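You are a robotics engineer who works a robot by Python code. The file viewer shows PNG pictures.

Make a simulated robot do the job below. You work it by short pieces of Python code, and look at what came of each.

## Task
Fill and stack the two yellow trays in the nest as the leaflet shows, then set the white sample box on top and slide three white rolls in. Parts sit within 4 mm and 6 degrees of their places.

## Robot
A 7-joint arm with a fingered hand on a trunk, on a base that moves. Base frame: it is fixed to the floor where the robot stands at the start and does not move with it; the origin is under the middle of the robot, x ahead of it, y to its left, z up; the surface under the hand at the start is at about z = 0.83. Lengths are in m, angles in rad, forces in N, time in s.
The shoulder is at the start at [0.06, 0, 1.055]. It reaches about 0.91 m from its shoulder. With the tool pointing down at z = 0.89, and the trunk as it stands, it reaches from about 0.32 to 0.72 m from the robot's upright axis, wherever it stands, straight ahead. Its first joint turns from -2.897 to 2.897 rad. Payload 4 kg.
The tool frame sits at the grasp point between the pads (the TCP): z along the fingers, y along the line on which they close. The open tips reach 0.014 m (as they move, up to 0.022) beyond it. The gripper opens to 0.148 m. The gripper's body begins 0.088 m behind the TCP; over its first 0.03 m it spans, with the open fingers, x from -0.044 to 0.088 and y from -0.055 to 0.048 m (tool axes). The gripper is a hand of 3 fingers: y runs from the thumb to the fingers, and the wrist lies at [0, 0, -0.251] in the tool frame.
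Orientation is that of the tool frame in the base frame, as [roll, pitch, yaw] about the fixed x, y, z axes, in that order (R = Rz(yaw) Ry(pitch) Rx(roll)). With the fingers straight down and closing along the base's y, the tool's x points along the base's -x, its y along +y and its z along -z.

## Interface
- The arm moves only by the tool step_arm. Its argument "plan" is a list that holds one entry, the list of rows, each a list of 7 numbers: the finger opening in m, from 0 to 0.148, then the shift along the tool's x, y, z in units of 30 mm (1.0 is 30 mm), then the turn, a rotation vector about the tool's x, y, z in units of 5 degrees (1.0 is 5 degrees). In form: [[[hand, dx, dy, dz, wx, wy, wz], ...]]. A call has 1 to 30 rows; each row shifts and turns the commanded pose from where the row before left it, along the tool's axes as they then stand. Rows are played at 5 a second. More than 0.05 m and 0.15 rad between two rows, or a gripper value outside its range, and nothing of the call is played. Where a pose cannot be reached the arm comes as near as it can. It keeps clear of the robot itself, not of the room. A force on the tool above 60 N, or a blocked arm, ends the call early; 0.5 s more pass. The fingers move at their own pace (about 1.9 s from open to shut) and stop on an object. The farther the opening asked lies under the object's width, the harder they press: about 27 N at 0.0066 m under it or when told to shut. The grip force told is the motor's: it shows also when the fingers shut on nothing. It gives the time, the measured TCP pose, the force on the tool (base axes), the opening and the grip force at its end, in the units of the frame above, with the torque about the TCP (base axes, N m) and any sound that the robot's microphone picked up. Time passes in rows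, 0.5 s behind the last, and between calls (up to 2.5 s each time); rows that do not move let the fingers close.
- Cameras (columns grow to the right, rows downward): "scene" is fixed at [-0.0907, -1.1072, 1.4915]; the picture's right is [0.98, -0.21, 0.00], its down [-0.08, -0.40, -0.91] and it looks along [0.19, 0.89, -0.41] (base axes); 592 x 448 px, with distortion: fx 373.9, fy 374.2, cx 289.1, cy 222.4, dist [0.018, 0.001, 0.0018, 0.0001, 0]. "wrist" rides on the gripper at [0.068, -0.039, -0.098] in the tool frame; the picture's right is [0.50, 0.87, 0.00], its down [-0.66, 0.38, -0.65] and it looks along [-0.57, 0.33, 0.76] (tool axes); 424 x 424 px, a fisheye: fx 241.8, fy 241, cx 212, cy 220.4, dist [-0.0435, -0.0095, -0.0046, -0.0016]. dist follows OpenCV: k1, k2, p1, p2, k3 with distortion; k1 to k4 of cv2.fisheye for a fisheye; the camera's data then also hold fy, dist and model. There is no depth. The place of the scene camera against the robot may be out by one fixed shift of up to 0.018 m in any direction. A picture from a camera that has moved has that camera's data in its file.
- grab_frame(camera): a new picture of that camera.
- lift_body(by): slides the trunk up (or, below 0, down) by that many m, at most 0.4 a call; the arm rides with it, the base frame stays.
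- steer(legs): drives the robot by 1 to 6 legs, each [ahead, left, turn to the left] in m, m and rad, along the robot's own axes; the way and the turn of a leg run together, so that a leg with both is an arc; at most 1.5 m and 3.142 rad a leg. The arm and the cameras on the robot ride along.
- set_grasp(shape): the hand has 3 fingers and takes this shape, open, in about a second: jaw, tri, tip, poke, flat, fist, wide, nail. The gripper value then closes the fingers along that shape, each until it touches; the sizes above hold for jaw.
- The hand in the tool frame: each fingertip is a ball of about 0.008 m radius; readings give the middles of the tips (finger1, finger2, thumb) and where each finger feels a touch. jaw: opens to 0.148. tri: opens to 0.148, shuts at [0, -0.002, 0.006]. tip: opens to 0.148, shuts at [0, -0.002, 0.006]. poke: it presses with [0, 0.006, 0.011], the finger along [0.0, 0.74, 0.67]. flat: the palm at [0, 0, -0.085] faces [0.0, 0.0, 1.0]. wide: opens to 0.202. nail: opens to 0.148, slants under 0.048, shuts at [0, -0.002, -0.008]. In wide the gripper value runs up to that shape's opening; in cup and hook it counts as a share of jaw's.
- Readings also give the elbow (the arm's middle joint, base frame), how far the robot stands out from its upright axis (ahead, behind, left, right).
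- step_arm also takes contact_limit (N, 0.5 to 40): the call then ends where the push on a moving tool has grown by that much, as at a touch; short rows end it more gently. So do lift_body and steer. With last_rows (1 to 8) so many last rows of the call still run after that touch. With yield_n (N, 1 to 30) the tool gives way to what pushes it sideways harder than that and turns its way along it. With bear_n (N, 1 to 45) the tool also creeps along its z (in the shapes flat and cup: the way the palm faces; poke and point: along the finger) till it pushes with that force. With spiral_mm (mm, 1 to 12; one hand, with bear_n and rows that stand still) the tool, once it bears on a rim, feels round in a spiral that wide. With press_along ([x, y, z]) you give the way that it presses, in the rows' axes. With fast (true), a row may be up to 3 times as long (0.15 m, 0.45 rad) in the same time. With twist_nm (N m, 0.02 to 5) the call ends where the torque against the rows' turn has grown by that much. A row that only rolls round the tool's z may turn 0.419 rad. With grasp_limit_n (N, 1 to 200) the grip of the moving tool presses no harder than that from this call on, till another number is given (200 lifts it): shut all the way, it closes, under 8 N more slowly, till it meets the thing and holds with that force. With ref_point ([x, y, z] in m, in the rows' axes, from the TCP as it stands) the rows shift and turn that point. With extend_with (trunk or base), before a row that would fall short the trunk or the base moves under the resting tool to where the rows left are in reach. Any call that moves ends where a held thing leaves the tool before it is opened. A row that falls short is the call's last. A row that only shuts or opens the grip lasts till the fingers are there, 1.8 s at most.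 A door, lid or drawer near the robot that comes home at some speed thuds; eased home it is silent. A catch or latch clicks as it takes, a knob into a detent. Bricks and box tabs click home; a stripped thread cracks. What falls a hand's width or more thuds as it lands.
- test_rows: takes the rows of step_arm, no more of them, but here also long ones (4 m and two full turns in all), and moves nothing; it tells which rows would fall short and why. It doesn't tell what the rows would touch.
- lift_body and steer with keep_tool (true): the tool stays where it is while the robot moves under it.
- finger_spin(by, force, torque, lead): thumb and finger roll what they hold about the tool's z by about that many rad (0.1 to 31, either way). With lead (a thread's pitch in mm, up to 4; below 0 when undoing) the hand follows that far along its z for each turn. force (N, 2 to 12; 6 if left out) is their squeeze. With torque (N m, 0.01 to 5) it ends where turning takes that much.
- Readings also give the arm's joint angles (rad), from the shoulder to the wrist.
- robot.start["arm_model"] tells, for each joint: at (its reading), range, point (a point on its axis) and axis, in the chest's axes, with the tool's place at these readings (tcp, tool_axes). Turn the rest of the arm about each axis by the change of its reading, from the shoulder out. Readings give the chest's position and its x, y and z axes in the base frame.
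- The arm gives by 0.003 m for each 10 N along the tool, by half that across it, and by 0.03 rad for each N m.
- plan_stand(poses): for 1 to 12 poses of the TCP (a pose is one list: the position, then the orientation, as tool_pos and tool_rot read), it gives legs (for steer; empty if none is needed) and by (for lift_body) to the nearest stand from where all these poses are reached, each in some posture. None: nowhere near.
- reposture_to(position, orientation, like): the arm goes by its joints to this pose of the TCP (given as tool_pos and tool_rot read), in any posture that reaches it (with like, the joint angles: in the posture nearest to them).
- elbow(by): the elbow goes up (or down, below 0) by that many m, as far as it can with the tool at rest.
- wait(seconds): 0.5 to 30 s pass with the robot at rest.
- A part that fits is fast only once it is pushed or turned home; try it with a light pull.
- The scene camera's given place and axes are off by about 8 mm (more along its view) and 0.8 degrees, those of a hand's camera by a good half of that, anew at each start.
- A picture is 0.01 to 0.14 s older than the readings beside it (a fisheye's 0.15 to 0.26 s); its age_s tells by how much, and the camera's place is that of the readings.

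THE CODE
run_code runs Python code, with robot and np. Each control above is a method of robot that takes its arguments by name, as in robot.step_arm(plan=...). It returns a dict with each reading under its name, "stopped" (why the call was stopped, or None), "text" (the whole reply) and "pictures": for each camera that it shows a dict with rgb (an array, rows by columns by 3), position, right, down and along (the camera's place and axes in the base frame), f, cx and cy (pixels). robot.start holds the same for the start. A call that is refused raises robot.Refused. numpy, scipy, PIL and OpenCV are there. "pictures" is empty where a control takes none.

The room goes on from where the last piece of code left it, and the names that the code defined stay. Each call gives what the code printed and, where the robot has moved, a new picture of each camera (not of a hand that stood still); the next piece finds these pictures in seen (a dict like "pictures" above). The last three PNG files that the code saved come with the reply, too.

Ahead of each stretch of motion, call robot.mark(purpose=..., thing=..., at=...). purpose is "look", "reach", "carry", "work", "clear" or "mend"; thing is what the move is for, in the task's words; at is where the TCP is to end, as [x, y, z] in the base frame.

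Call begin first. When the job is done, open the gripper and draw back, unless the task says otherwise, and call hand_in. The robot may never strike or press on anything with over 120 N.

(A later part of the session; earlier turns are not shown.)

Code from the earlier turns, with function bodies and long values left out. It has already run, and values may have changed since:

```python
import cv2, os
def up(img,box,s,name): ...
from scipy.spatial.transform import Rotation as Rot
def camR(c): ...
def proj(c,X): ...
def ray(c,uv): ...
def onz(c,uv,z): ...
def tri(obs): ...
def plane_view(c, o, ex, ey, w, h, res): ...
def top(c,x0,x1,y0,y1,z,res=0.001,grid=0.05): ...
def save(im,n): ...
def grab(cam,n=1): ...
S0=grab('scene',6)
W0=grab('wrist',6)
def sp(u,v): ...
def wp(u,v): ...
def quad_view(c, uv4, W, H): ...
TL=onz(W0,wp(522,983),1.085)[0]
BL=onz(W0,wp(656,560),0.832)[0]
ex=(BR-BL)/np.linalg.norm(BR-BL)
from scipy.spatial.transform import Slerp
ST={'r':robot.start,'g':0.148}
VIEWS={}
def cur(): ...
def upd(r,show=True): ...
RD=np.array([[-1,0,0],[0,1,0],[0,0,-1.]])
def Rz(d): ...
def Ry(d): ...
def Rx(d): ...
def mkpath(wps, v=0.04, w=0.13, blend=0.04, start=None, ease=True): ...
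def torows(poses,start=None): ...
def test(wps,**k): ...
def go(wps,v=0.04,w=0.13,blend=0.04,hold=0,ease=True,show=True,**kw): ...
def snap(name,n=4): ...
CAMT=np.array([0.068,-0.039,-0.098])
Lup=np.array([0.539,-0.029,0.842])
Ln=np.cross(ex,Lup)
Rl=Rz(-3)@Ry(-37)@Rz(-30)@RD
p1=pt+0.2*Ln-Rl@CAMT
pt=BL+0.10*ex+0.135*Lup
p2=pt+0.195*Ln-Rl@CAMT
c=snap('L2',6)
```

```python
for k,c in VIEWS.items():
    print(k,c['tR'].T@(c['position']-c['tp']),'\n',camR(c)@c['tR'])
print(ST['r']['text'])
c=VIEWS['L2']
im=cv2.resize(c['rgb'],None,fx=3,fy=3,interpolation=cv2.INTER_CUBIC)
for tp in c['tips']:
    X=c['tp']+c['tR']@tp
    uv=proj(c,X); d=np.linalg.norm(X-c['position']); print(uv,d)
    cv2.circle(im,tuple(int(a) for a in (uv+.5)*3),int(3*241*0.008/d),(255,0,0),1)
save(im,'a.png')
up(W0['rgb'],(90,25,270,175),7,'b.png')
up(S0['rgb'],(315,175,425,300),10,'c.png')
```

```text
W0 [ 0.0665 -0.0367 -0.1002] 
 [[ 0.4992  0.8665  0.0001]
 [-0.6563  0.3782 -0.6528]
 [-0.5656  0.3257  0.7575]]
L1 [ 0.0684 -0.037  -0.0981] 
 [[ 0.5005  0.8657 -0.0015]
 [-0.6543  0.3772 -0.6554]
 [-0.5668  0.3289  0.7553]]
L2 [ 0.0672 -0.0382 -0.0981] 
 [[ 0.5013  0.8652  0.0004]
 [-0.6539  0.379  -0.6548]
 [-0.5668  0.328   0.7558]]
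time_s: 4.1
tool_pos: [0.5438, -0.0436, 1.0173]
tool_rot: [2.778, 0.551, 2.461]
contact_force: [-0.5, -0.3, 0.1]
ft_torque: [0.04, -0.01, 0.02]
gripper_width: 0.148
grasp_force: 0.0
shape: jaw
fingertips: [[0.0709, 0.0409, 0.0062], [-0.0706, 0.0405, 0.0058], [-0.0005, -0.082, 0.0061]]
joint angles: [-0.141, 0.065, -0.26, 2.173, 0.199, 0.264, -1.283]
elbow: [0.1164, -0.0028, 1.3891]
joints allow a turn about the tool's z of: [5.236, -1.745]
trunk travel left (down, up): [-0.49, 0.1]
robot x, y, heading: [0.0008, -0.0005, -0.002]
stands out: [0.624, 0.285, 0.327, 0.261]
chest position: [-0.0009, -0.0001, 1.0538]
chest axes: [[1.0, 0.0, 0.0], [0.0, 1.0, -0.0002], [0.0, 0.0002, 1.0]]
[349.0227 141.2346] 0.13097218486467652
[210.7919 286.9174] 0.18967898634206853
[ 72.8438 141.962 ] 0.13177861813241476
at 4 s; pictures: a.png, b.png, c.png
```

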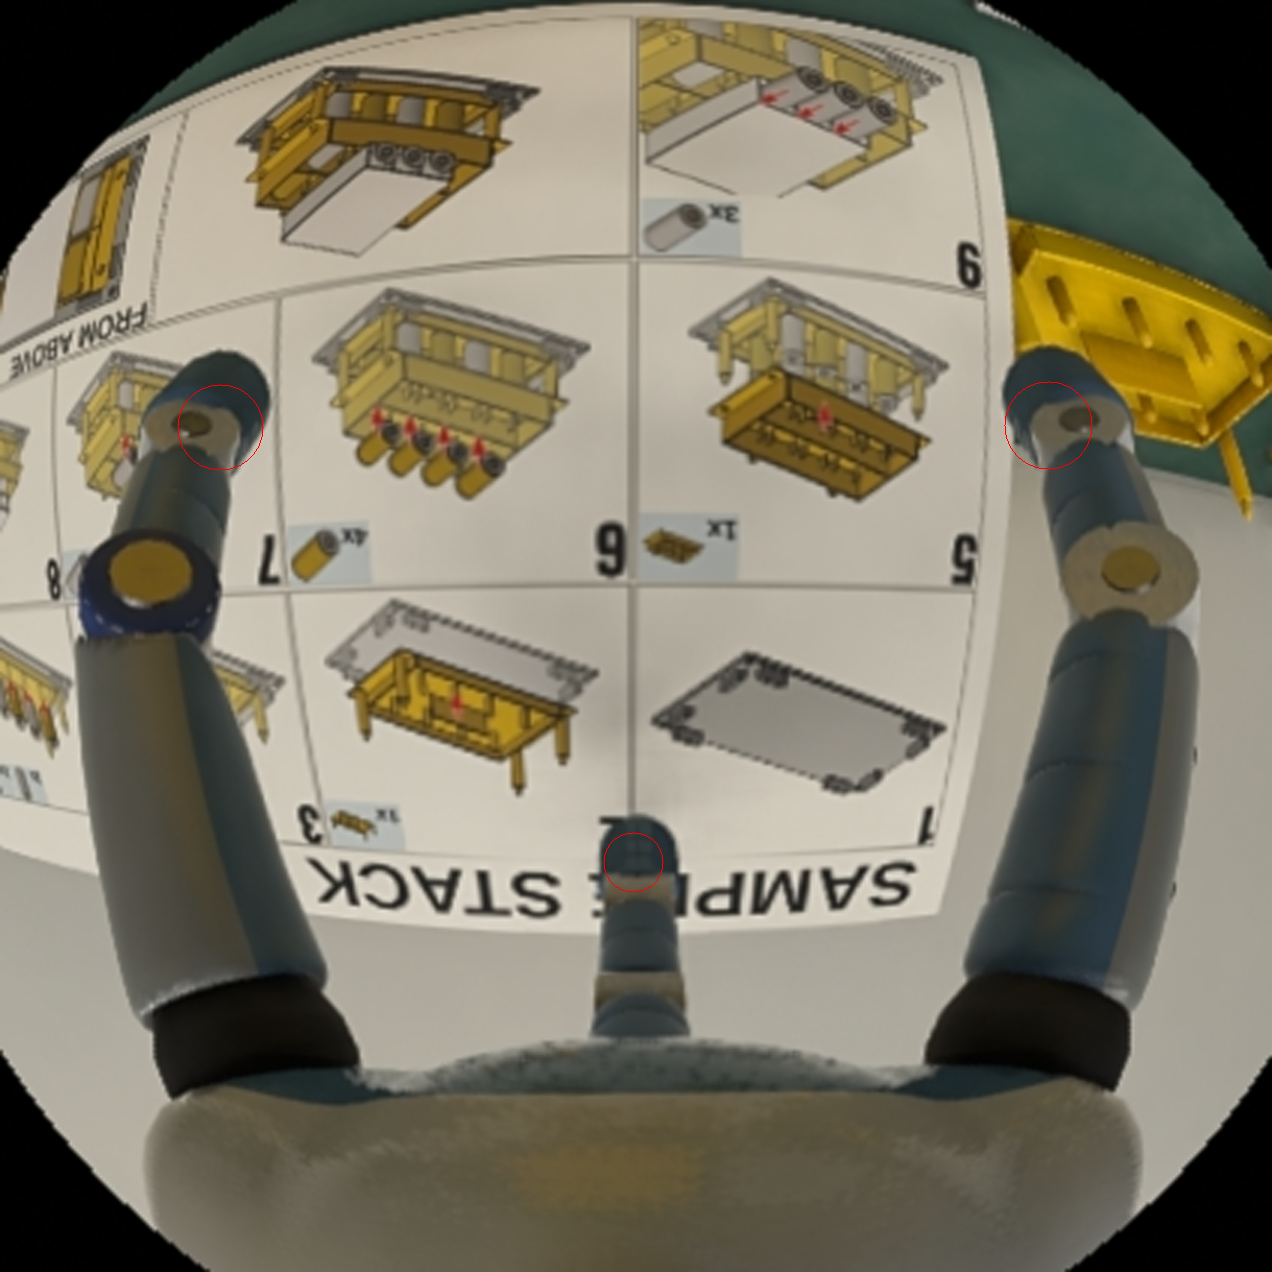

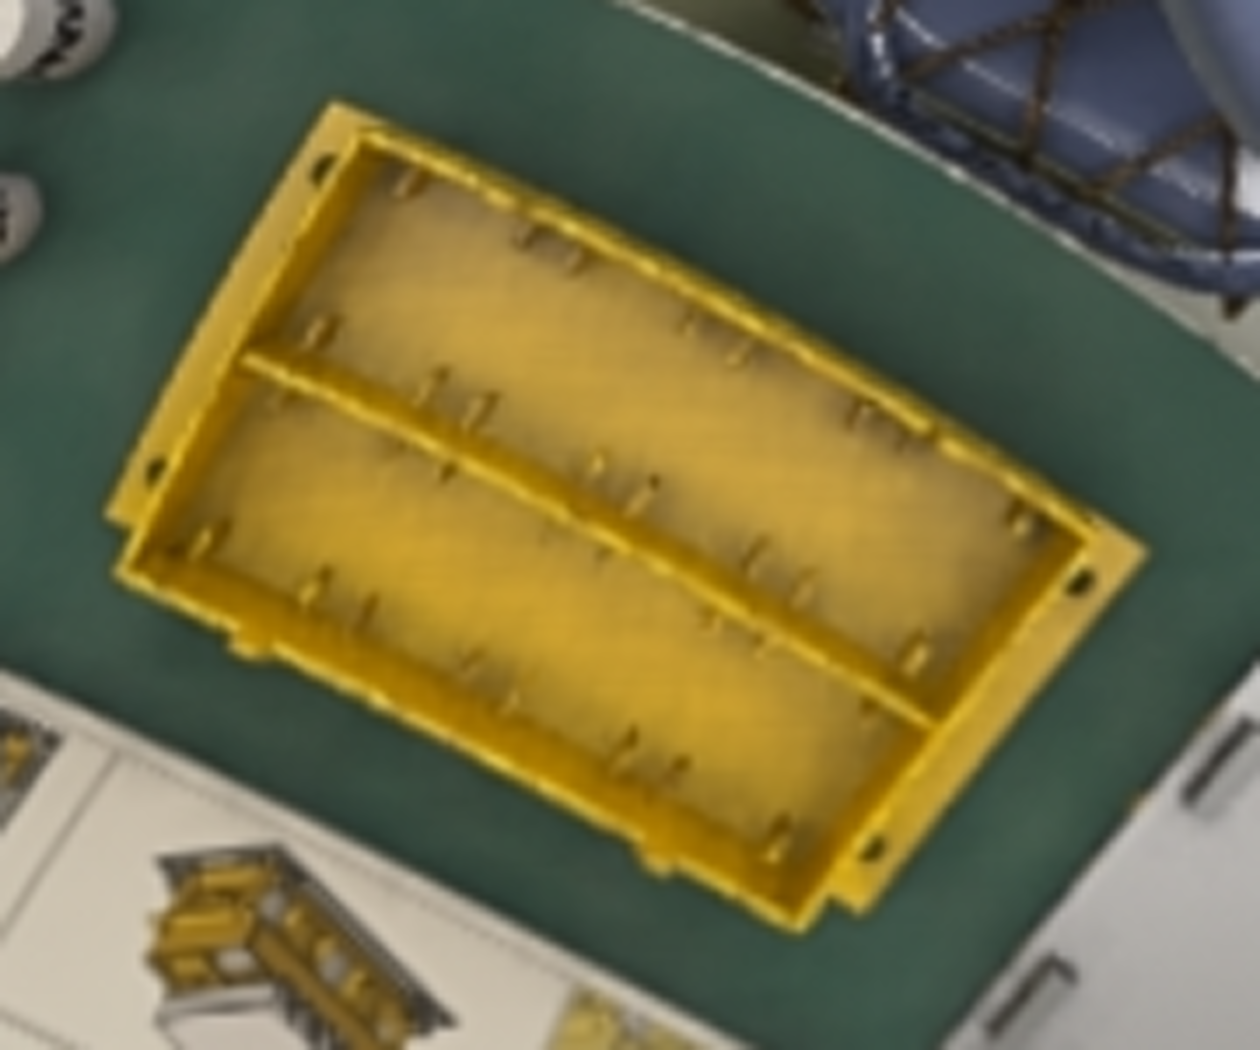

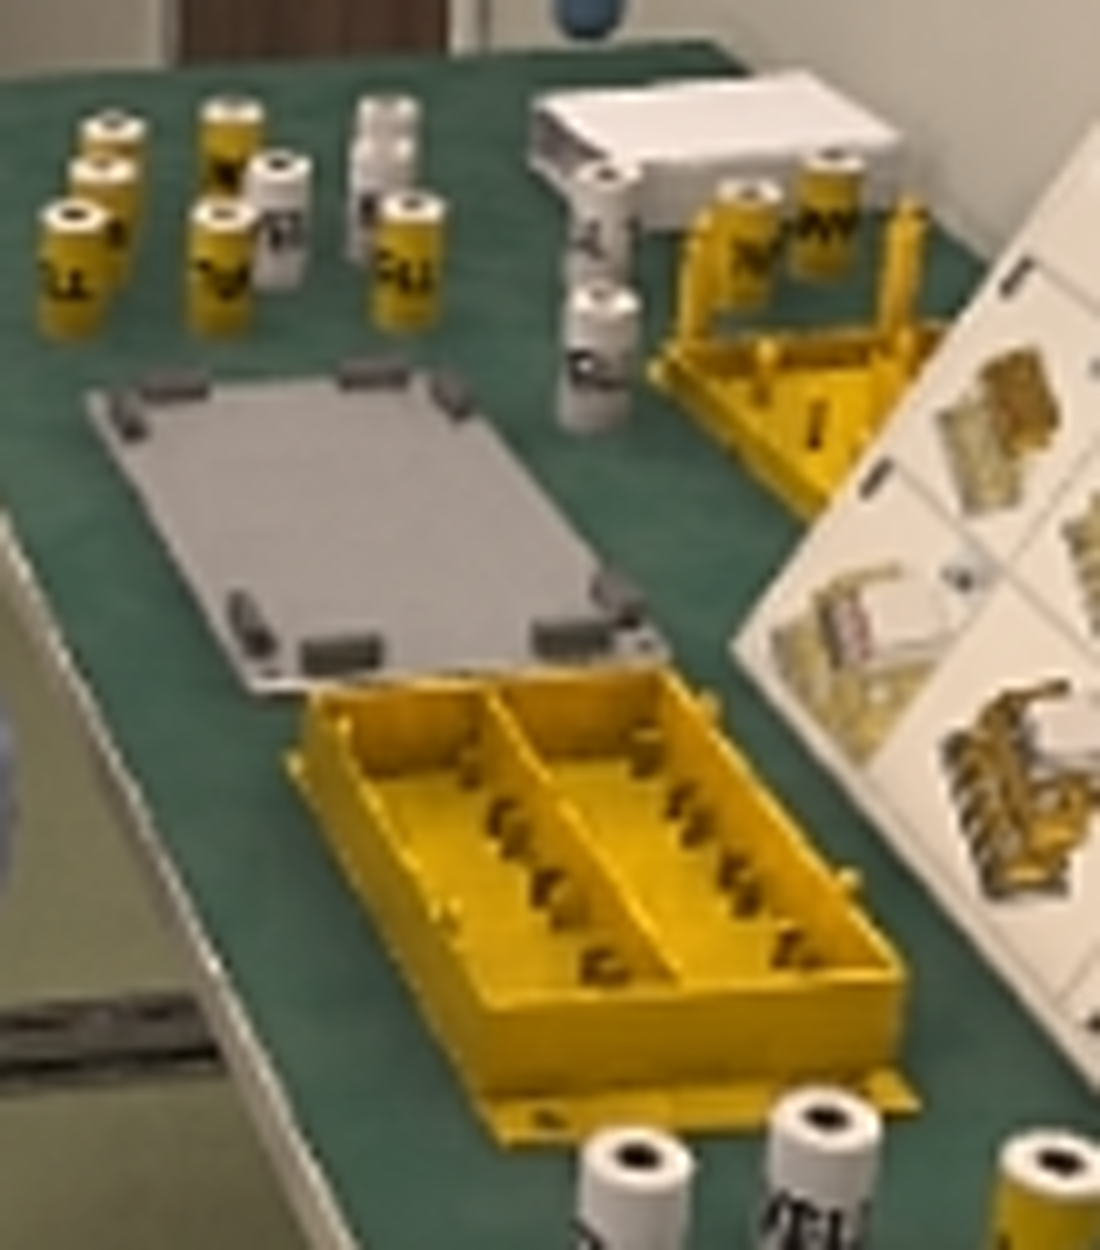

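```python
RT=Rz(-90)@RD
robot.mark(purpose='reach',thing='lower yellow tray',at=[0.665,0.205,0.87])
wps=[([0.55,0.14,1.05],Ry(-22)@Rz(-62)@RD,0.09),([0.665,0.205,1.02],RT,0.036)]
r=test(wps)
if 'every row' in r['text']:
    go(wps,hold=1)
    print(ST['r']['text'])
    c=snap('T1',6)
    up(c['rgb'],(0,0,424,424),3,'a.png')
```

```text
11 would fall short: row 11 (row 11: the arm is stretched; short by 0.007 m and 0.035 rad; the last pose is in reach with the trunk moved by 0.05 m; with extend_with the robot looks for a place from which the rows are in reach)
fingertips at the last pose, as now bent (base frame): [[0.707, 0.275, 1.015], [0.707, 0.133, 1.015], [0.584, 0.204, 1.014]]
at 4 s; pictures: scene, wrist
```

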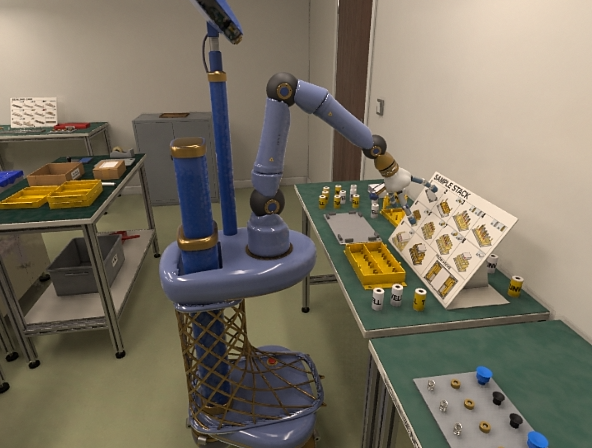

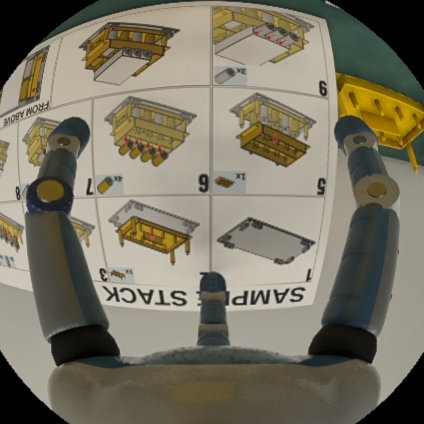

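```python
robot.mark(purpose='reach',thing='lower yellow tray',at=[0.665,0.205,0.87])
wps=[([0.55,0.14,1.045],Ry(-24)@Rz(-62)@RD,0.09),([0.645,0.205,1.01],Ry(-9)@RT,0.036)]
r=test(wps)
if 'every row' in r['text']:
    go(wps,hold=1)
    print(ST['r']['text'])
    c=snap('T1',6)
    up(c['rgb'],(0,0,424,424),3,'a.png')
```

```text
11 every row is in reach
fingertips at the last pose, as now bent (base frame): [[0.687, 0.275, 1.011], [0.687, 0.133, 1.012], [0.565, 0.204, 0.992]]
t 7.0 pos [0.6449, 0.2045, 1.0103] rot [2.984, -0.001, 1.573] F [0.0, 0.2, -0.7] w 0.0338 gf 0.0 stop None
   | joints allow a turn about the tool's z of: [2.967, -3.491]
time_s: 7.0
tool_pos: [0.6449, 0.2045, 1.0103]
tool_rot: [2.984, -0.001, 1.573]
contact_force: [0.0, 0.2, -0.7]
ft_torque: [-0.01, 0.03, 0.01]
gripper_width: 0.0338
grasp_force: 0.0
shape: jaw
fingertips: [[0.0153, 0.0085, 0.0034], [-0.0143, 0.0084, 0.0036], [0.0, -0.0221, 0.0038]]
joint angles: [-0.478, 0.768, -0.25, 0.976, 0.133, 1.265, 0.278]
elbow: [0.2924, 0.1118, 1.2719]
joints allow a turn about the tool's z of: [2.967, -3.491]
trunk travel left (down, up): [-0.49, 0.1]
robot x, y, heading: [0.0008, -0.0005, -0.002]
stands out: [0.679, 0.285, 0.327, 0.261]
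chest position: [-0.0007, -0.0, 1.0541]
chest axes: [[1.0, 0.0, -0.0002], [0.0, 1.0, -0.0002], [0.0002, 0.0002, 1.0]]
at 7 s; pictures: scene, wrist, a.png
```

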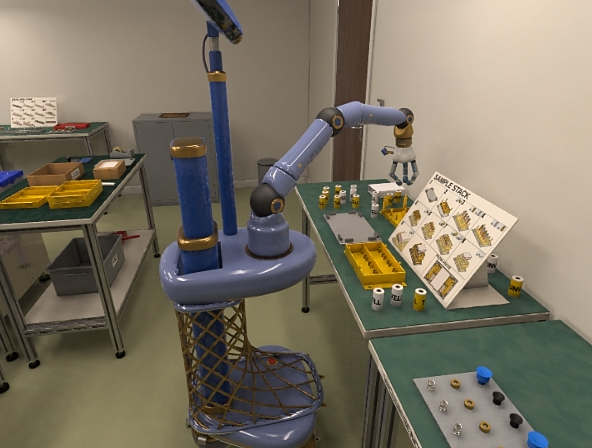

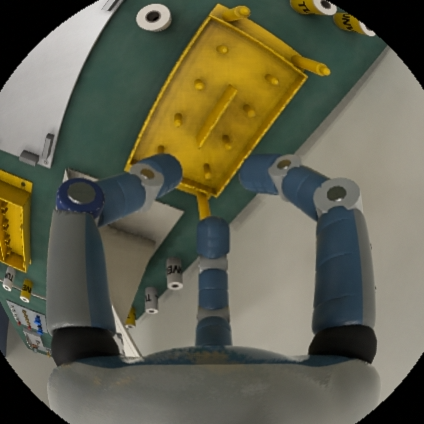

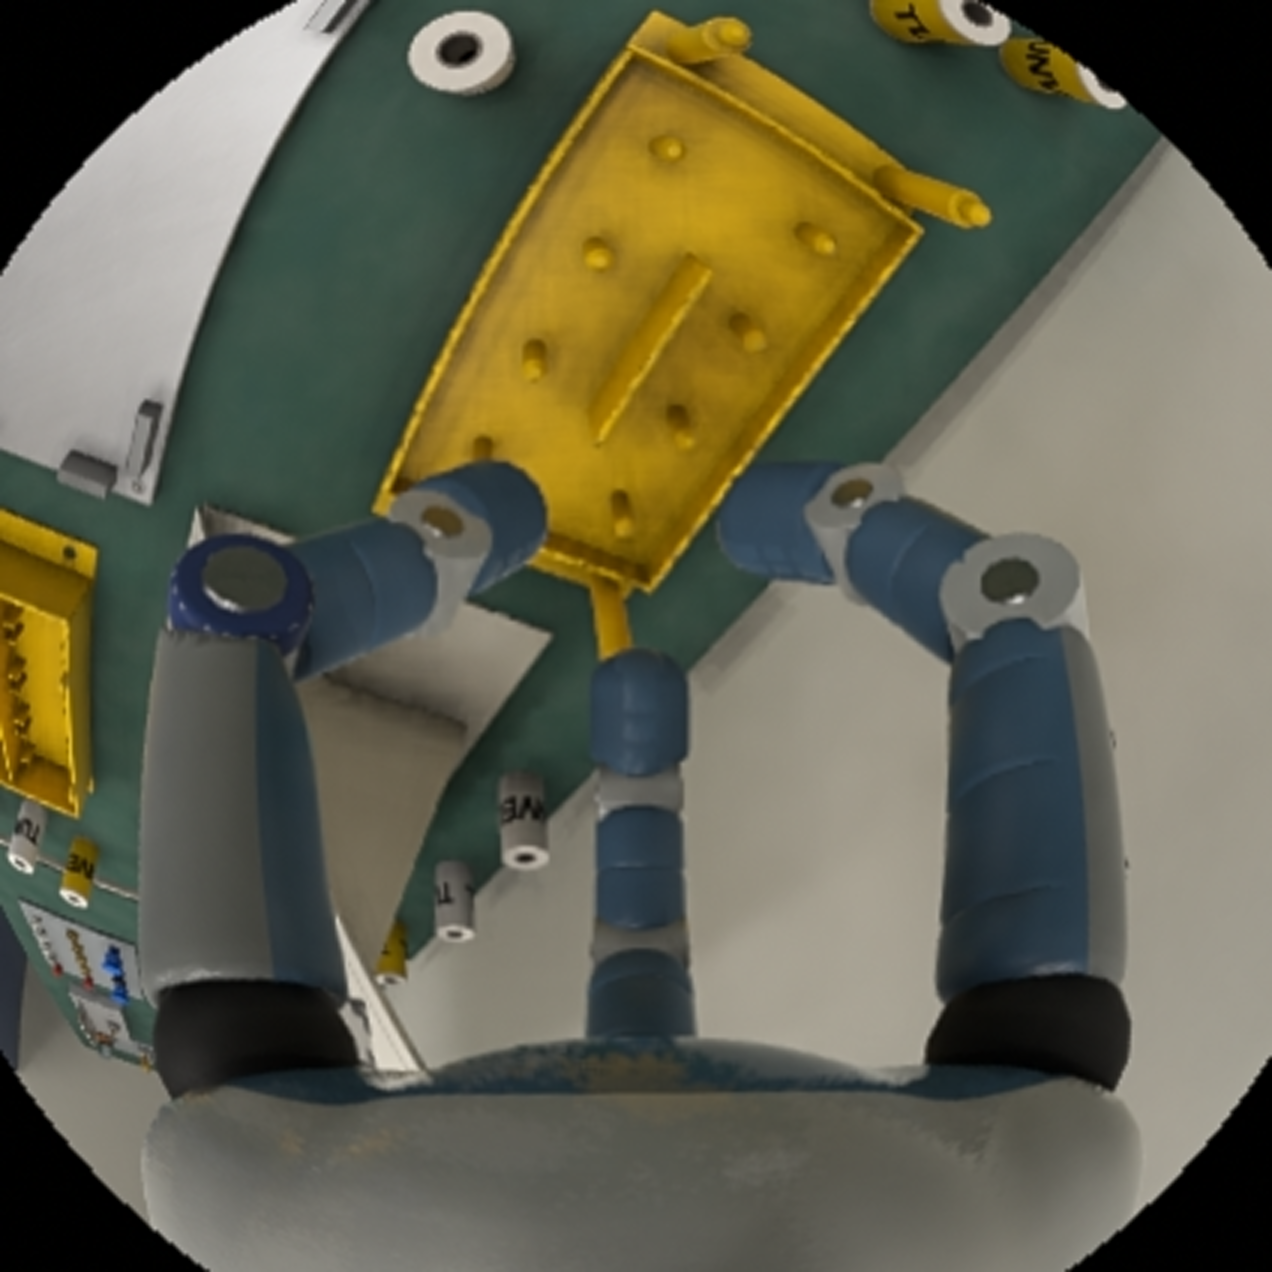

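```python
r=robot.grab_frame(camera='scene'); print(r['text'])
S1=grab('scene',6)
up(S1['rgb'],(360,110,450,230),10,'a.png')
c=VIEWS['T1']
up(c['rgb'],(110,0,340,230),6,'b.png')
up(W0['rgb'],(180,190,360,330),7,'c.png')
```

```text
taken
at 7 s; pictures: a.png, b.png, c.png
```

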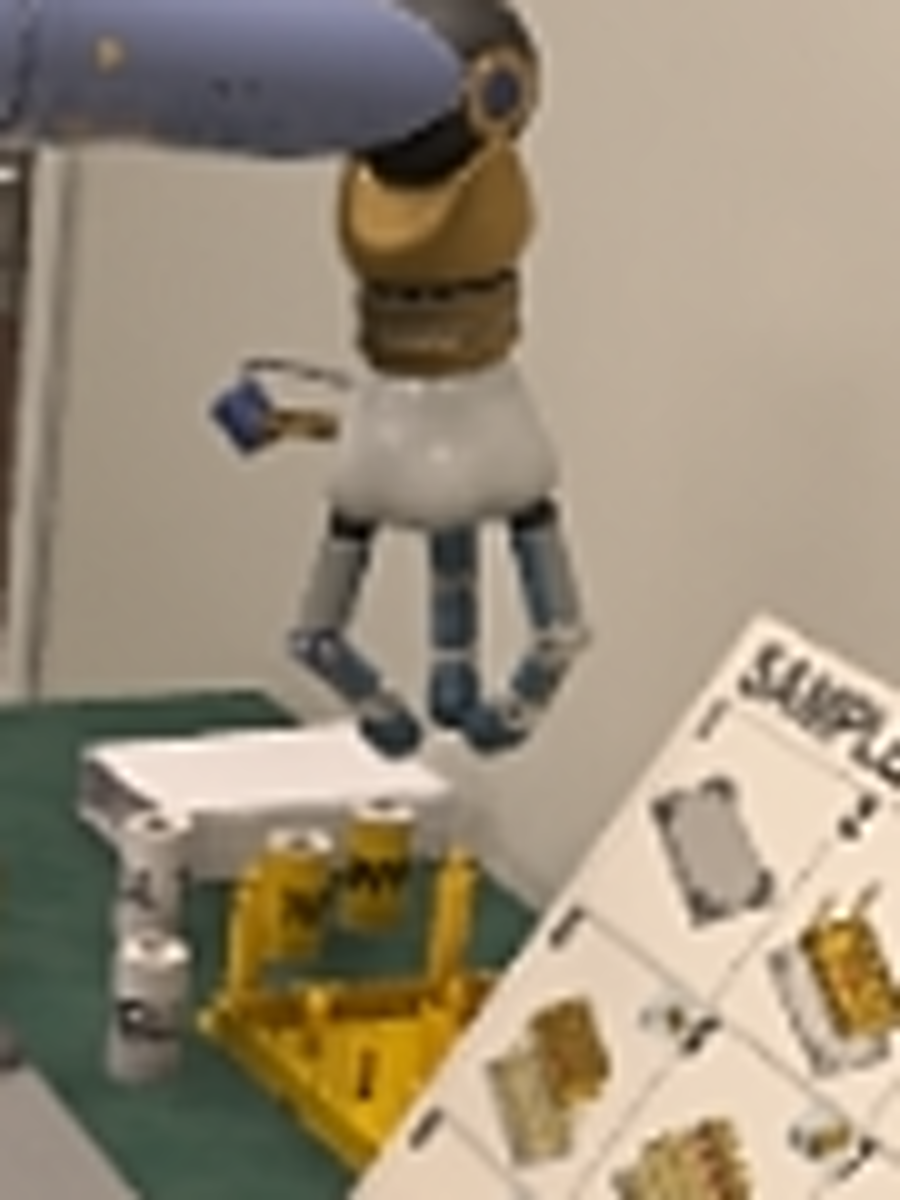

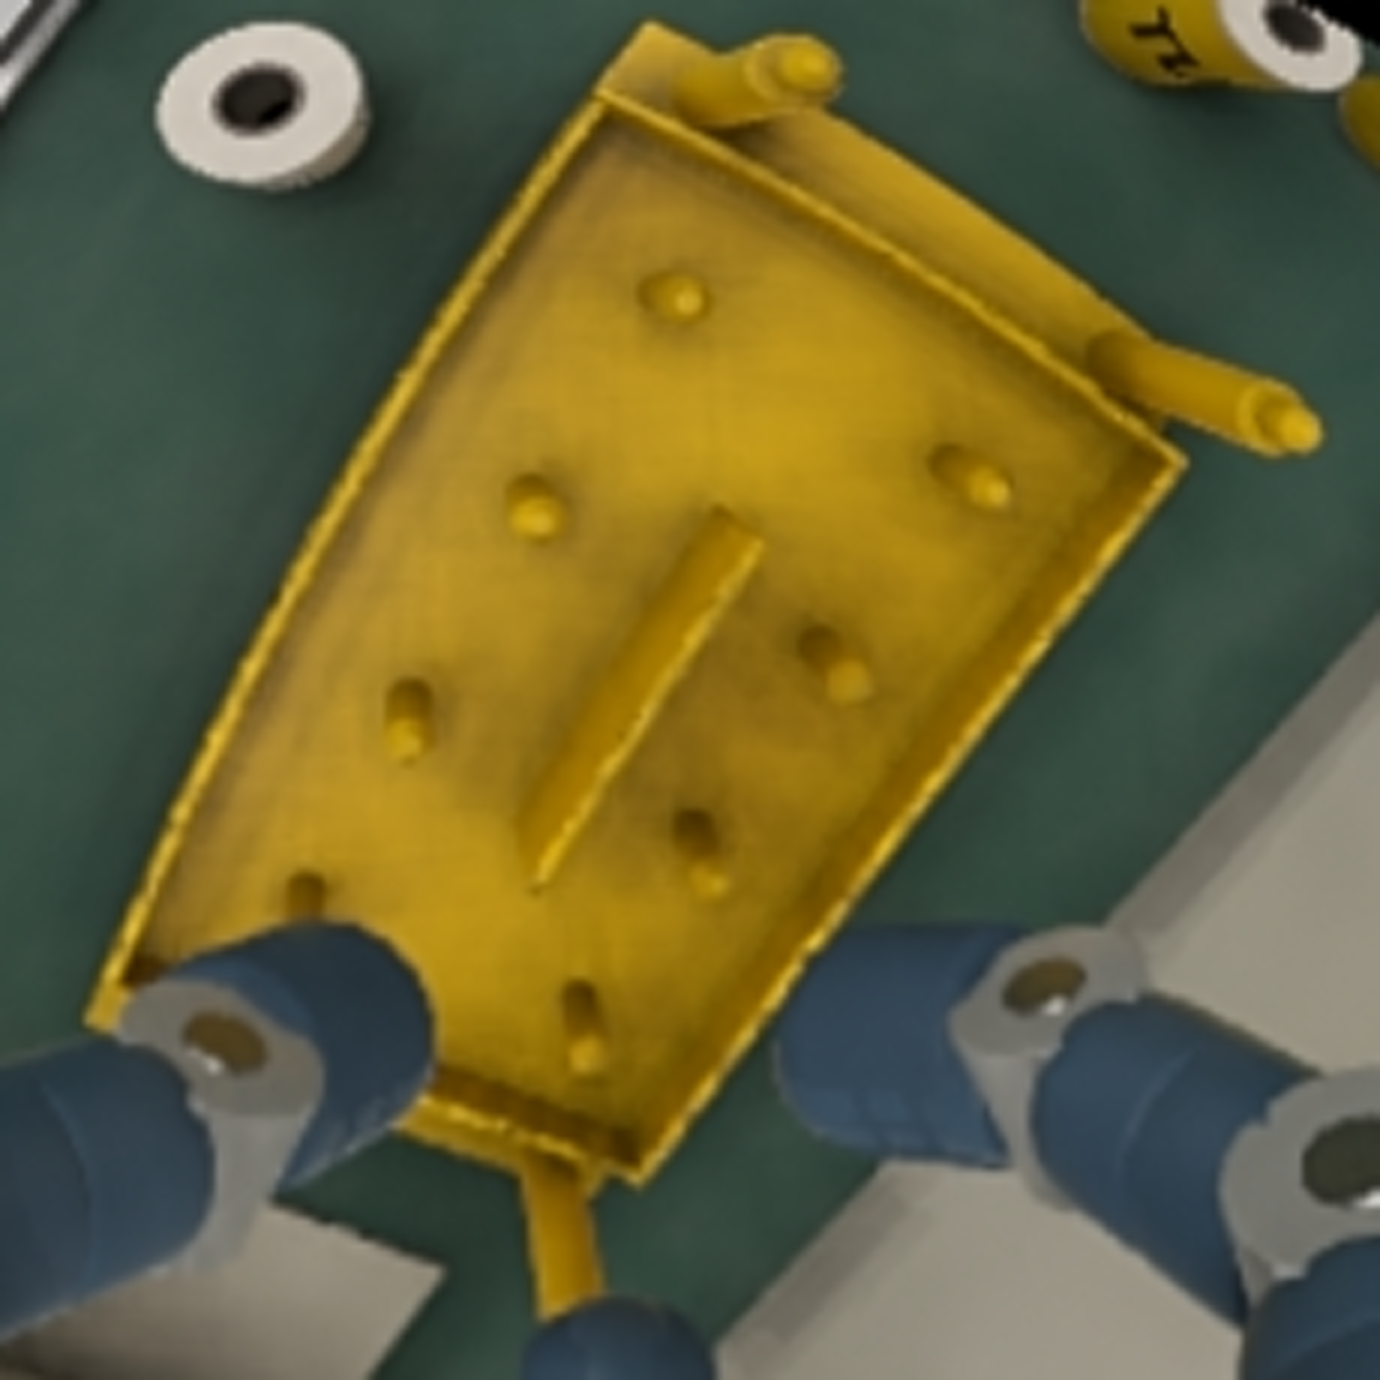

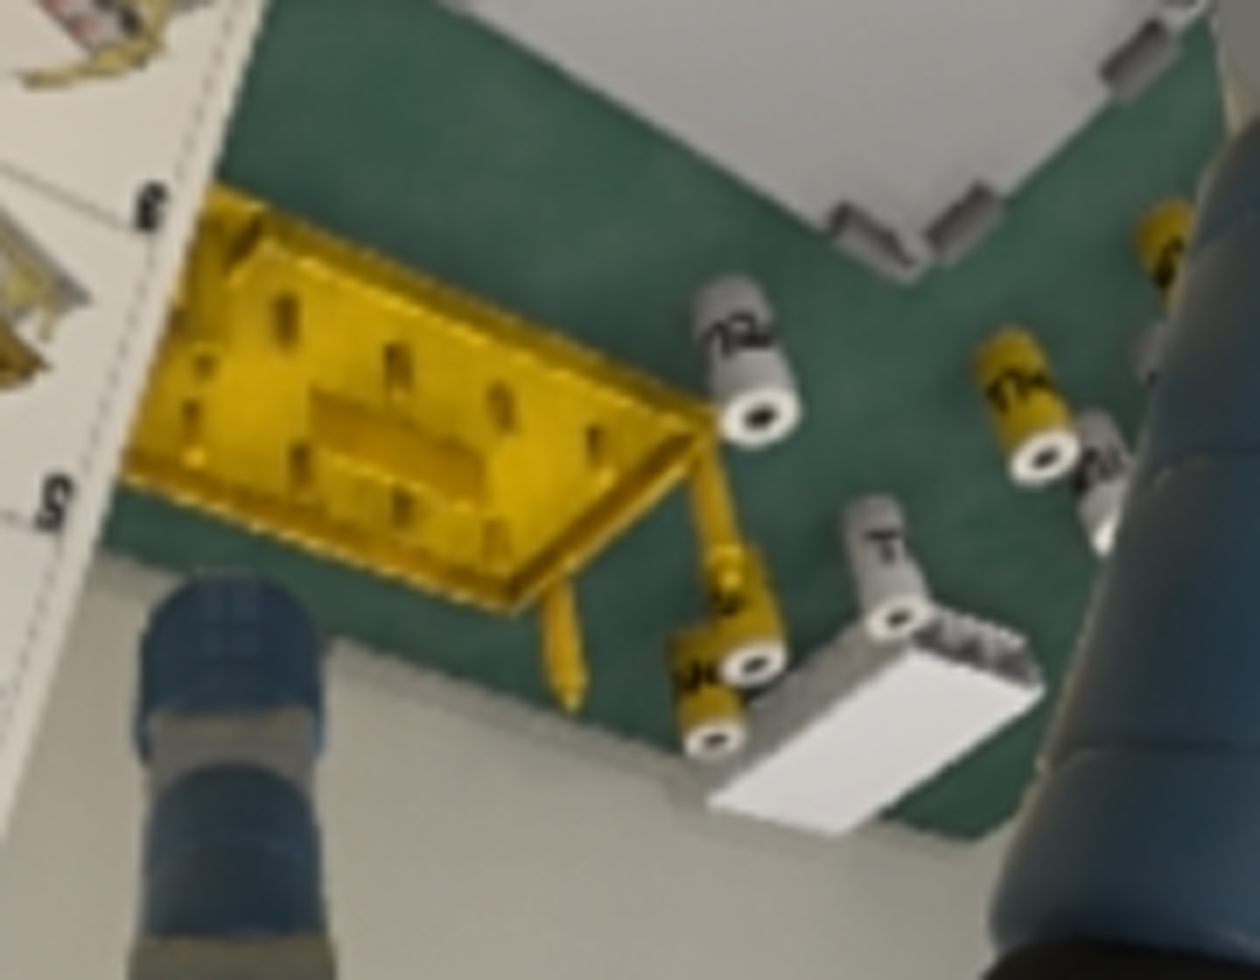

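```python
from scipy.optimize import least_squares
VIEWS['S0']=S0
def gray(im): return cv2.cvtColor(im,cv2.COLOR_RGB2GRAY).astype(np.float32)
res=0.0005
rect={k:gray(plane_view(VIEWS[k],TL,ex,-Lup,0.42,0.31,res)) for k in ['L1','L2','W0','S0']}
def lp(u,v): return TL+u*res*ex-v*res*Lup
OBS={}  # point name -> {view:uv}
def match(a,b,u,v,h=28,s=22,bl=0):
    A=rect[a]; B=rect[b]
    if bl: A=cv2.GaussianBlur(A,None,bl)
    if u-h-s<0 or v-h-s<0 or u+h+s>=A.shape[1] or v+h+s>=A.shape[0]: return None
    T=A[v-h:v+h+1,u-h:u+h+1]
    if T.std()<12: return None
    M=cv2.matchTemplate(B[v-h-s:v+h+s+1,u-h-s:u+h+s+1],T,cv2.TM_CCOEFF_NORMED)
    j,i=np.unravel_index(M.argmax(),M.shape)
    if M.max()<0.88 or i in(0,2*s) or j in (0,2*s): return None
    sub=lambda a,b,c:0.5*(a-c)/(a-2*b+c)
    return u+i-s+sub(*M[j,i-1:i+2]),v+j-s+sub(*M[j-1:j+2,i])
def fingerpx(uv):
    u,v=uv
    return (v>105 and (u<125 or u>320)) or v>262
n=0
for ref in ['L1','L2']:
    pts=cv2.goodFeaturesToTrack(cv2.GaussianBlur(rect[ref],None,3),120,0.03,30,blockSize=21)[:,0].astype(int)
    for u,v in pts:
        if (u>420)!=(ref=='L1'): continue
        uv=proj(VIEWS[ref],lp(u,v))
        if fingerpx(uv): continue
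        o={ref:uv}
        for b,bl in [('L1',0),('L2',0),('W0',1.5),('S0',0)]:
            if b==ref or b=='S0': continue
            m=match(ref,b,u,v,bl=bl)
            if m is not None: o[b]=proj(VIEWS[b],lp(*m))
        if len(o)>1: OBS['lf%d'%n]=o; n+=1
print(n,[sum(k in o for o in OBS.values()) for k in rect])
def z(u,v,x0,y0,s): return np.array([x0+(u+.5)/s-.5,y0+(v+.5)/s-.5])
T1p=lambda u,v:z(u,v,110,0,6); Wa=lambda u,v:z(u,v,180,190,7); Wb=lambda u,v:z(u,v,90,25,7); Sa=lambda u,v:z(u,v,315,175,10)
OBS['rW_a']={'T1':T1p(259,99),'W0':Wa(760,415),'S0':Sa(602,291)}
OBS['rY_f1']={'T1':T1p(1295,26),'W0':Wa(755,664),'S0':Sa(750,189)}
OBS['rY_f2']={'W0':Wa(716,739),'S0':Sa(832,159)}
OBS['rW_b']={'W0':Wa(898,618),'S0':Sa(605,173)}
OBS['rY_3']={'W0':Wa(1046,458),'S0':Sa(413,205)}
OBS['rW_r1']={'W0':wp(258,88),'S0':Sa(636,1156)}
OBS['rW_r2']={'W0':wp(226,177),'S0':Sa(825,1117),'T1':wp(19,862)}
OBS['rY_r3']={'W0':wp(159,244),'S0':Sa(1060,1161),'T1':wp(72,900)}
OBS['lt_BL']={'T1':T1p(1183,461),'W0':Wa(513,606),'L2':wp(1207,445)}
OBS['lt_FL']={'T1':T1p(603,95),'W0':Wa(712,427)}
OBS['post_BL']={'T1':T1p(1303,430),'W0':Wa(572,703),'L2':wp(1248,514),'S0':Sa(910,205)}
OBS['nest_BR']={'T1':wp(152,503),'W0':wp(668,532)}
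OBS['nest_FR']={'W0':wp(817,350),'S0':Sa(250,690)}
OBS['lf_BL']={'W0':wp(656,560),'L2':wp(975,58),'S0':Sa(733,648),'T1':wp(199,503)}
OBS['lf_TL']={'W0':wp(522,983),'L2':wp(940,913),'S0':sp(683,58)}
OBS['ut_hBL']={'W0':Wb(873,851),'T1':wp(69,553)}
OBS['ut_fBL']={'W0':Wb(861,913),'T1':wp(98,548)}
OBS['ut_hFR']={'W0':Wb(322,170),'S0':Sa(547,1118)}
OBS['ut_tBR']={'W0':Wb(116,573),'S0':Sa(905,970),'T1':wp(78,815)}
OBS['ut_tBL']={'W0':Wb(801,932),'S0':Sa(665,672)}
CR0=np.mean([camR(VIEWS[k])@VIEWS[k]['tR'] for k in ['W0','L1','L2','T1']],0); CR0=Rot.from_matrix(CR0).as_matrix()
def cal(c,he,d=None):
    c=dict(c)
    if c['model']=='fisheye':
        tR=c['tR']; tp=c['tp']
        if d is not None: tp=tp+d[:3]; tR=Rot.from_rotvec(d[3:]).as_matrix()@tR
        c['position']=tp+tR@(CAMT+he[:3]); M=Rot.from_rotvec(he[3:6]).as_matrix()@CR0@tR.T
    else:
        c['position']=S0['position']+he[6:9]; M=Rot.from_rotvec(he[9:12]).as_matrix()@camR(S0)
    c['right'],c['down'],c['along']=M; return c
def bundle(OBS,extra=None):
    names=list(OBS); vs=sorted({k for o in OBS.values() for k in o})
    X0=np.array([tri([(VIEWS[k],uv) for k,uv in OBS[n].items()])[0] for n in names])
    idx={k:([i for i,n in enumerate(names) if k in OBS[n]],np.array([OBS[n][k] for n in names if k in OBS[n]])) for k in vs}
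    def f(x):
        he=x[:12]; D=x[12:12+6*len(vs)].reshape(-1,6); X=x[12+6*len(vs):].reshape(-1,3)
        r=[he[:3]/0.004,he[3:6]/0.008,he[6:9]/0.012,he[9:]/0.014,(D[:,:3]/0.0004).ravel(),(D[:,3:]/0.0015).ravel()]
        for k,d in zip(vs,D):
            i,uv=idx[k]; e=(proj(cal(VIEWS[k],he,d),X[i])-uv).ravel()/0.4
            r.append(e/(1+(e/2)**2)**.25)
        if extra: r.append(extra(dict(zip(names,X)),he))
        return np.concatenate(r)
    s=least_squares(f,np.r_[np.zeros(12+6*len(vs)),X0.ravel()],x_scale=0.001)
    x=s.x; cov=np.linalg.inv(s.jac.T@s.jac)
    he=x[:12]; D=dict(zip(vs,x[12:12+6*len(vs)].reshape(-1,6))); X=dict(zip(names,x[12+6*len(vs):].reshape(-1,3)))
    print('he',he,'\nsd',np.sqrt(np.diag(cov))[:12])
    for k in vs:
        i,uv=idx[k]; e=proj(cal(VIEWS[k],he,D[k]),np.array([X[names[j]] for j in i]))-uv
        print(k,len(i),'rms',np.sqrt((e**2).mean()).round(2),D[k])
    return he,D,X
HE,DV,PTS=bundle(OBS)
for n in PTS:
    if not n[2:].isdigit(): print(n,PTS[n],{k:np.round(proj(cal(VIEWS[k],HE,DV[k]),PTS[n])-uv,1).tolist() for k,uv in OBS[n].items()})
```

```text
73 [52, 62, 58, 0]
he [-0.0005 -0.0068  0.0037  0.0075 -0.0102  0.0041  0.006  -0.009  -0.012   0.0101  0.0178  0.0064] 
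sd [0.001  0.0012 0.0013 0.0025 0.0021 0.0022 0.0048 0.0059 0.0061 0.0038 0.0034 0.0054]
L1 52 rms 0.1 [ 0.0004  0.0012  0.0001  0.0044 -0.0004 -0.0005]
L2 66 rms 0.31 [-0.0001 -0.0029 -0.0011 -0.0005  0.0001 -0.001 ]
S0 15 rms 0.18 [-0.  0. -0.  0.  0.  0.]
T1 12 rms 0.21 [0.     0.0002 0.0001 0.0002 0.0003 0.0017]
W0 78 rms 0.42 [-0.0004  0.0015  0.0009 -0.0012 -0.0017  0.0023]
rW_a [0.5568 0.2822 0.8779] {'T1': [-0.1, -0.1], 'W0': [-0.2, 0.2], 'S0': [-0.0, 0.3]}
rY_f1 [0.6759 0.3972 0.8773] {'T1': [0.1, 0.0], 'W0': [-0.2, -0.4], 'S0': [-0.3, -0.4]}
rY_f2 [0.7369 0.4345 0.8732] {'W0': [0.1, -0.1], 'S0': [0.1, -0.1]}
rW_b [0.6293 0.4473 0.8691] {'W0': [0.1, -0.1], 'S0': [0.3, -0.1]}
rY_3 [0.5228 0.4229 0.869 ] {'W0': [-0.1, 0.1], 'S0': [-0.2, 0.0]}
rW_r1 [ 0.318  -0.3168  0.8769] {'W0': [0.1, -0.1], 'S0': [0.2, -0.0]}
rW_r2 [ 0.377  -0.3091  0.8769] {'W0': [0.1, -0.0], 'S0': [0.0, 0.0], 'T1': [0.1, 0.1]}
rY_r3 [ 0.4295 -0.3419  0.8785] {'W0': [-0.2, -0.0], 'S0': [-0.1, -0.2], 'T1': [0.2, -0.3]}
lt_BL [0.7342 0.3125 0.8367] {'T1': [-0.1, -0.4], 'W0': [-0.5, -0.1], 'L2': [-0.3, 0.5]}
lt_FL [0.6024 0.3103 0.8355] {'T1': [-0.0, -0.2], 'W0': [-0.6, 0.1]}
post_BL [0.7177 0.3238 0.8902] {'T1': [0.1, 0.1], 'W0': [-0.5, -1.1], 'L2': [0.8, 0.1], 'S0': [-0.1, 0.3]}
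nest_BR [0.4953 0.0525 0.8259] {'T1': [-0.0, -0.0], 'W0': [-0.1, 0.0]}
nest_FR [0.3308 0.0605 0.8238] {'W0': [-0.0, 0.0], 'S0': [-0.1, -0.0]}
lf_BL [0.521  0.0586 0.8234] {'W0': [-0.1, 0.0], 'L2': [0.3, -0.4], 'S0': [-0.3, 0.1], 'T1': [0.4, 0.4]}
lf_TL [0.6733 0.0535 1.0851] {'W0': [1.2, -0.1], 'L2': [-0.3, 0.0], 'S0': [0.1, -0.1]}
ut_hBL [0.444  0.0019 0.8237] {'W0': [-0.2, 0.1], 'T1': [-0.2, -0.1]}
ut_fBL [0.4632 0.0098 0.8215] {'W0': [-0.1, 0.0], 'T1': [-0.0, -0.0]}
ut_hFR [ 0.3353 -0.2223  0.8236] {'W0': [0.1, -0.1], 'S0': [0.3, -0.0]}
ut_tBR [ 0.4493 -0.2166  0.8581] {'W0': [0.3, 0.0], 'S0': [-0.2, 0.3], 'T1': [0.1, 0.5]}
ut_tBL [ 0.4623 -0.0092  0.8544] {'W0': [0.0, -0.1], 'S0': [0.1, -0.0]}
at 7 s; pictures: none, as the robot has not moved
```

```python
for i in range(3):
    c=robot.grab_frame(camera='wrist')['pictures']['wrist']; print(c['position'],c['right'],c['along'],c['age_s'])
print(VIEWS['T1']['position'])
for k in ['W0','L1','L2','T1']:
    c=VIEWS[k]; print(k,c['tR'].T@(c['position']-c['tp']),Rot.from_matrix(camR(c)@c['tR']@CR0.T).as_rotvec())
BK={k:(VIEWS[k]['tp'],VIEWS[k]['tR']) for k in ['W0','L1','L2','T1']}
for k in BK:
    c=VIEWS[k]; c['tR']=Rot.from_matrix(camR(c).T@CR0).as_matrix(); c['tp']=c['position']-c['tR']@CAMT
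HE2,DV2,PTS2=bundle(OBS)
for n in PTS2:
    if not n[2:].isdigit(): print(n,PTS2[n])
for k in BK: VIEWS[k]['tp'],VIEWS[k]['tR']=BK[k]
AM=robot.start['arm_model']
def fk(q,chest=(0,0,1.054),head=0):
    M=np.eye(3); t=np.zeros(3); pts=[]
    for i in range(7):
        a=np.array(AM['axis'][i]); a=a/np.linalg.norm(a); p=np.array(AM['point'][i]); pts.append(M@p+t)
        Q=Rot.from_rotvec(a*(q[i]-AM['at'][i])).as_matrix()
        t=t+M@(p-Q@p); M=M@Q
    H=Rz(np.degrees(head))
    return H@(M@AM['tcp']+t)+chest,H@M@np.array(AM['tool_axes']).T,np.array(pts)@H.T+chest
for q,tp in [([-0.141, 0.065, -0.26, 2.173, 0.199, 0.264, -1.283],VIEWS['L2']),([-0.478, 0.768, -0.25, 0.976, 0.133, 1.265, 0.278],VIEWS['T1'])]:
    p,R,_=fk(q,(-0.0008,0,1.054)); print(p-tp['tp'],Rot.from_matrix(R@tp['tR'].T).as_rotvec())
```

```text
[0.5921 0.2746 1.1012] [0.8548 0.501  0.1355] [ 0.4419 -0.5656 -0.6964] 0.251
[0.5921 0.2746 1.1012] [0.8548 0.501  0.1355] [ 0.4419 -0.5656 -0.6964] 0.251
[0.5921 0.2746 1.1012] [0.8548 0.501  0.1355] [ 0.4419 -0.5656 -0.6964] 0.251
[0.5921 0.2746 1.1012]
W0 [ 0.0665 -0.0367 -0.1002] [-0.002   0.0007 -0.0007]
L1 [ 0.0684 -0.037  -0.0981] [ 0.0014 -0.0015 -0.0005]
L2 [ 0.0672 -0.0382 -0.0981] [ 0.0007 -0.0006  0.0013]
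T1 [ 0.0703 -0.0377 -0.098 ] [-0.0001  0.0013 -0.    ]
he [-0.0016 -0.0046  0.0023  0.0062 -0.0077  0.0031  0.0047 -0.0045 -0.0103  0.0101  0.0149  0.0066] 
sd [0.001  0.0012 0.0013 0.0024 0.0021 0.0022 0.0048 0.0059 0.006  0.0038 0.0034 0.0053]
L1 52 rms 0.09 [ 0.0002  0.0009  0.0003  0.0035 -0.0001 -0.0007]
L2 66 rms 0.31 [-0.     -0.0022 -0.001   0.0001  0.0003 -0.0008]
S0 15 rms 0.16 [-0.  0.  0. -0. -0.  0.]
T1 12 rms 0.22 [ 0.      0.0002  0.0002 -0.0001  0.0004  0.0019]
W0 78 rms 0.39 [-0.0003  0.0011  0.0006 -0.0007 -0.0016  0.0016]
rW_a [0.5595 0.2835 0.8805]
rY_f1 [0.6785 0.3976 0.88  ]
rY_f2 [0.7374 0.4318 0.8774]
rW_b [0.6308 0.4452 0.8732]
rY_3 [0.5256 0.423  0.8721]
rW_r1 [ 0.3191 -0.3142  0.8795]
rW_r2 [ 0.3782 -0.3067  0.8795]
rY_r3 [ 0.4306 -0.3395  0.8811]
lt_BL [0.7357 0.313  0.84  ]
lt_FL [0.605  0.3113 0.8381]
post_BL [0.7194 0.3242 0.8935]
nest_BR [0.4974 0.0547 0.8288]
nest_FR [0.3333 0.0638 0.8258]
lf_BL [0.523  0.0607 0.8263]
lf_TL [0.6745 0.055  1.088 ]
ut_hBL [0.4461 0.0043 0.8267]
ut_fBL [0.4652 0.0122 0.8244]
ut_hFR [ 0.3366 -0.2197  0.8261]
ut_tBR [ 0.4508 -0.2141  0.8607]
ut_tBL [ 0.4646 -0.0066  0.8567]
[-0.0012 -0.0017 -0.0002] [-0.0021  0.0026  0.0004]
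[-0.0008 -0.0005 -0.0006] [ 0.0005  0.0016 -0.0013]
at 7 s; pictures: none, as the robot has not moved
```

```python
for n in OBS:
    if n[2:].isdigit():
        e={k:np.round(proj(cal(VIEWS[k],HE,DV[k]),PTS[n])-uv,1).tolist() for k,uv in OBS[n].items()}
        if max(np.abs(v).max() for v in e.values())>0.55 or abs((PTS[n]-PTS['lf_BL'])@Ln)>0.012: print(n,PTS[n],e,{k:np.round(v) for k,v in OBS[n].items()})
L=np.array([PTS[n] for n in PTS if n[2:].isdigit()]); m=np.median(L,0); u,s,vt=np.linalg.svd(L-m); print(vt[2],np.round((L-m)@vt[2]*1000,1))
def tipover(c,he,s=3):
    im=cv2.resize(c['rgb'],None,fx=s,fy=s,interpolation=cv2.INTER_CUBIC)
    for h,col in [(he,(255,0,0)),(he*0,(0,255,0))]:
        cc=cal(c,h)
        for tp in c['tips']:
            X=c['tp']+c['tR']@tp; d=X-cc['position']; D=np.linalg.norm(d); d/=D
            a=np.cross(d,[0.3,0.5,0.1]);a/=np.linalg.norm(a);b=np.cross(d,a);t=np.linspace(0,6.3,40)[:,None]
            uv=proj(cc,X+0.008*(np.cos(t)*a+np.sin(t)*b))
            cv2.polylines(im,[np.int32((uv+.5)*s)],True,col,1)
    return im
save(tipover(VIEWS['T1'],HE,6)[800:1700,700:1900],'a.png')
```

```text
lf5 [ 0.549  -0.3466  0.8783] {'L1': [0.1, -0.1], 'W0': [-0.3, 0.1]} {'L1': array([113.,  72.]), 'W0': array([ 38., 134.])}
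lf7 [ 0.6331 -0.3313  1.0201] {'L1': [0.2, 0.4], 'L2': [0.1, -3.3], 'W0': [-4.4, -0.3]} {'L1': array([136., 233.]), 'L2': array([  6., 240.]), 'W0': array([  8., 210.])}
lf13 [ 0.5143 -0.3426  0.8236] {'L1': [0.1, 0.2], 'W0': [-0.1, -0.4]} {'L1': array([122.,  21.]), 'W0': array([ 56., 111.])}
lf23 [ 0.5755 -0.3278  0.9468] {'L1': [0.1, -0.1], 'W0': [-0.6, -0.0]} {'L1': array([126., 139.]), 'W0': array([ 25., 164.])}
lf56 [ 0.5449 -0.015   0.8445] {'L2': [-0.0, 0.0], 'W0': [0.0, -0.0]} {'L2': array([253.,  32.]), 'W0': array([182., 185.])}
[-0.8703  0.0373  0.491 ] [  0.4   0.1   1.9   1.1   1.9  -9.7   1.9 -12.7   1.7   0.4   1.9   2.6   1.4  -6.2   1.9   0.3   2.3   0.5   0.4   2.1   1.9   0.7   2.1   1.5   1.6   2.5
  -5.2   2.1   1.7  -8.3   1.   -2.    2.7   0.6  -1.4  -0.2  -0.8  -1.3  -1.8  -1.5  -1.5   0.3  -0.7  -0.3  -1.6  -1.3  -1.4  -1.3  -0.7  -1.8  -1.5  -1.2
  -0.4   0.5   2.9  -1.3 -10.3   0.6   0.3  -1.2   5.8  -0.5  -1.   -1.4  -0.    0.6  -1.4  -4.6  -1.9  -4.3   0.5   0.1  -1.3]
at 7 s; pictures: a.png
```

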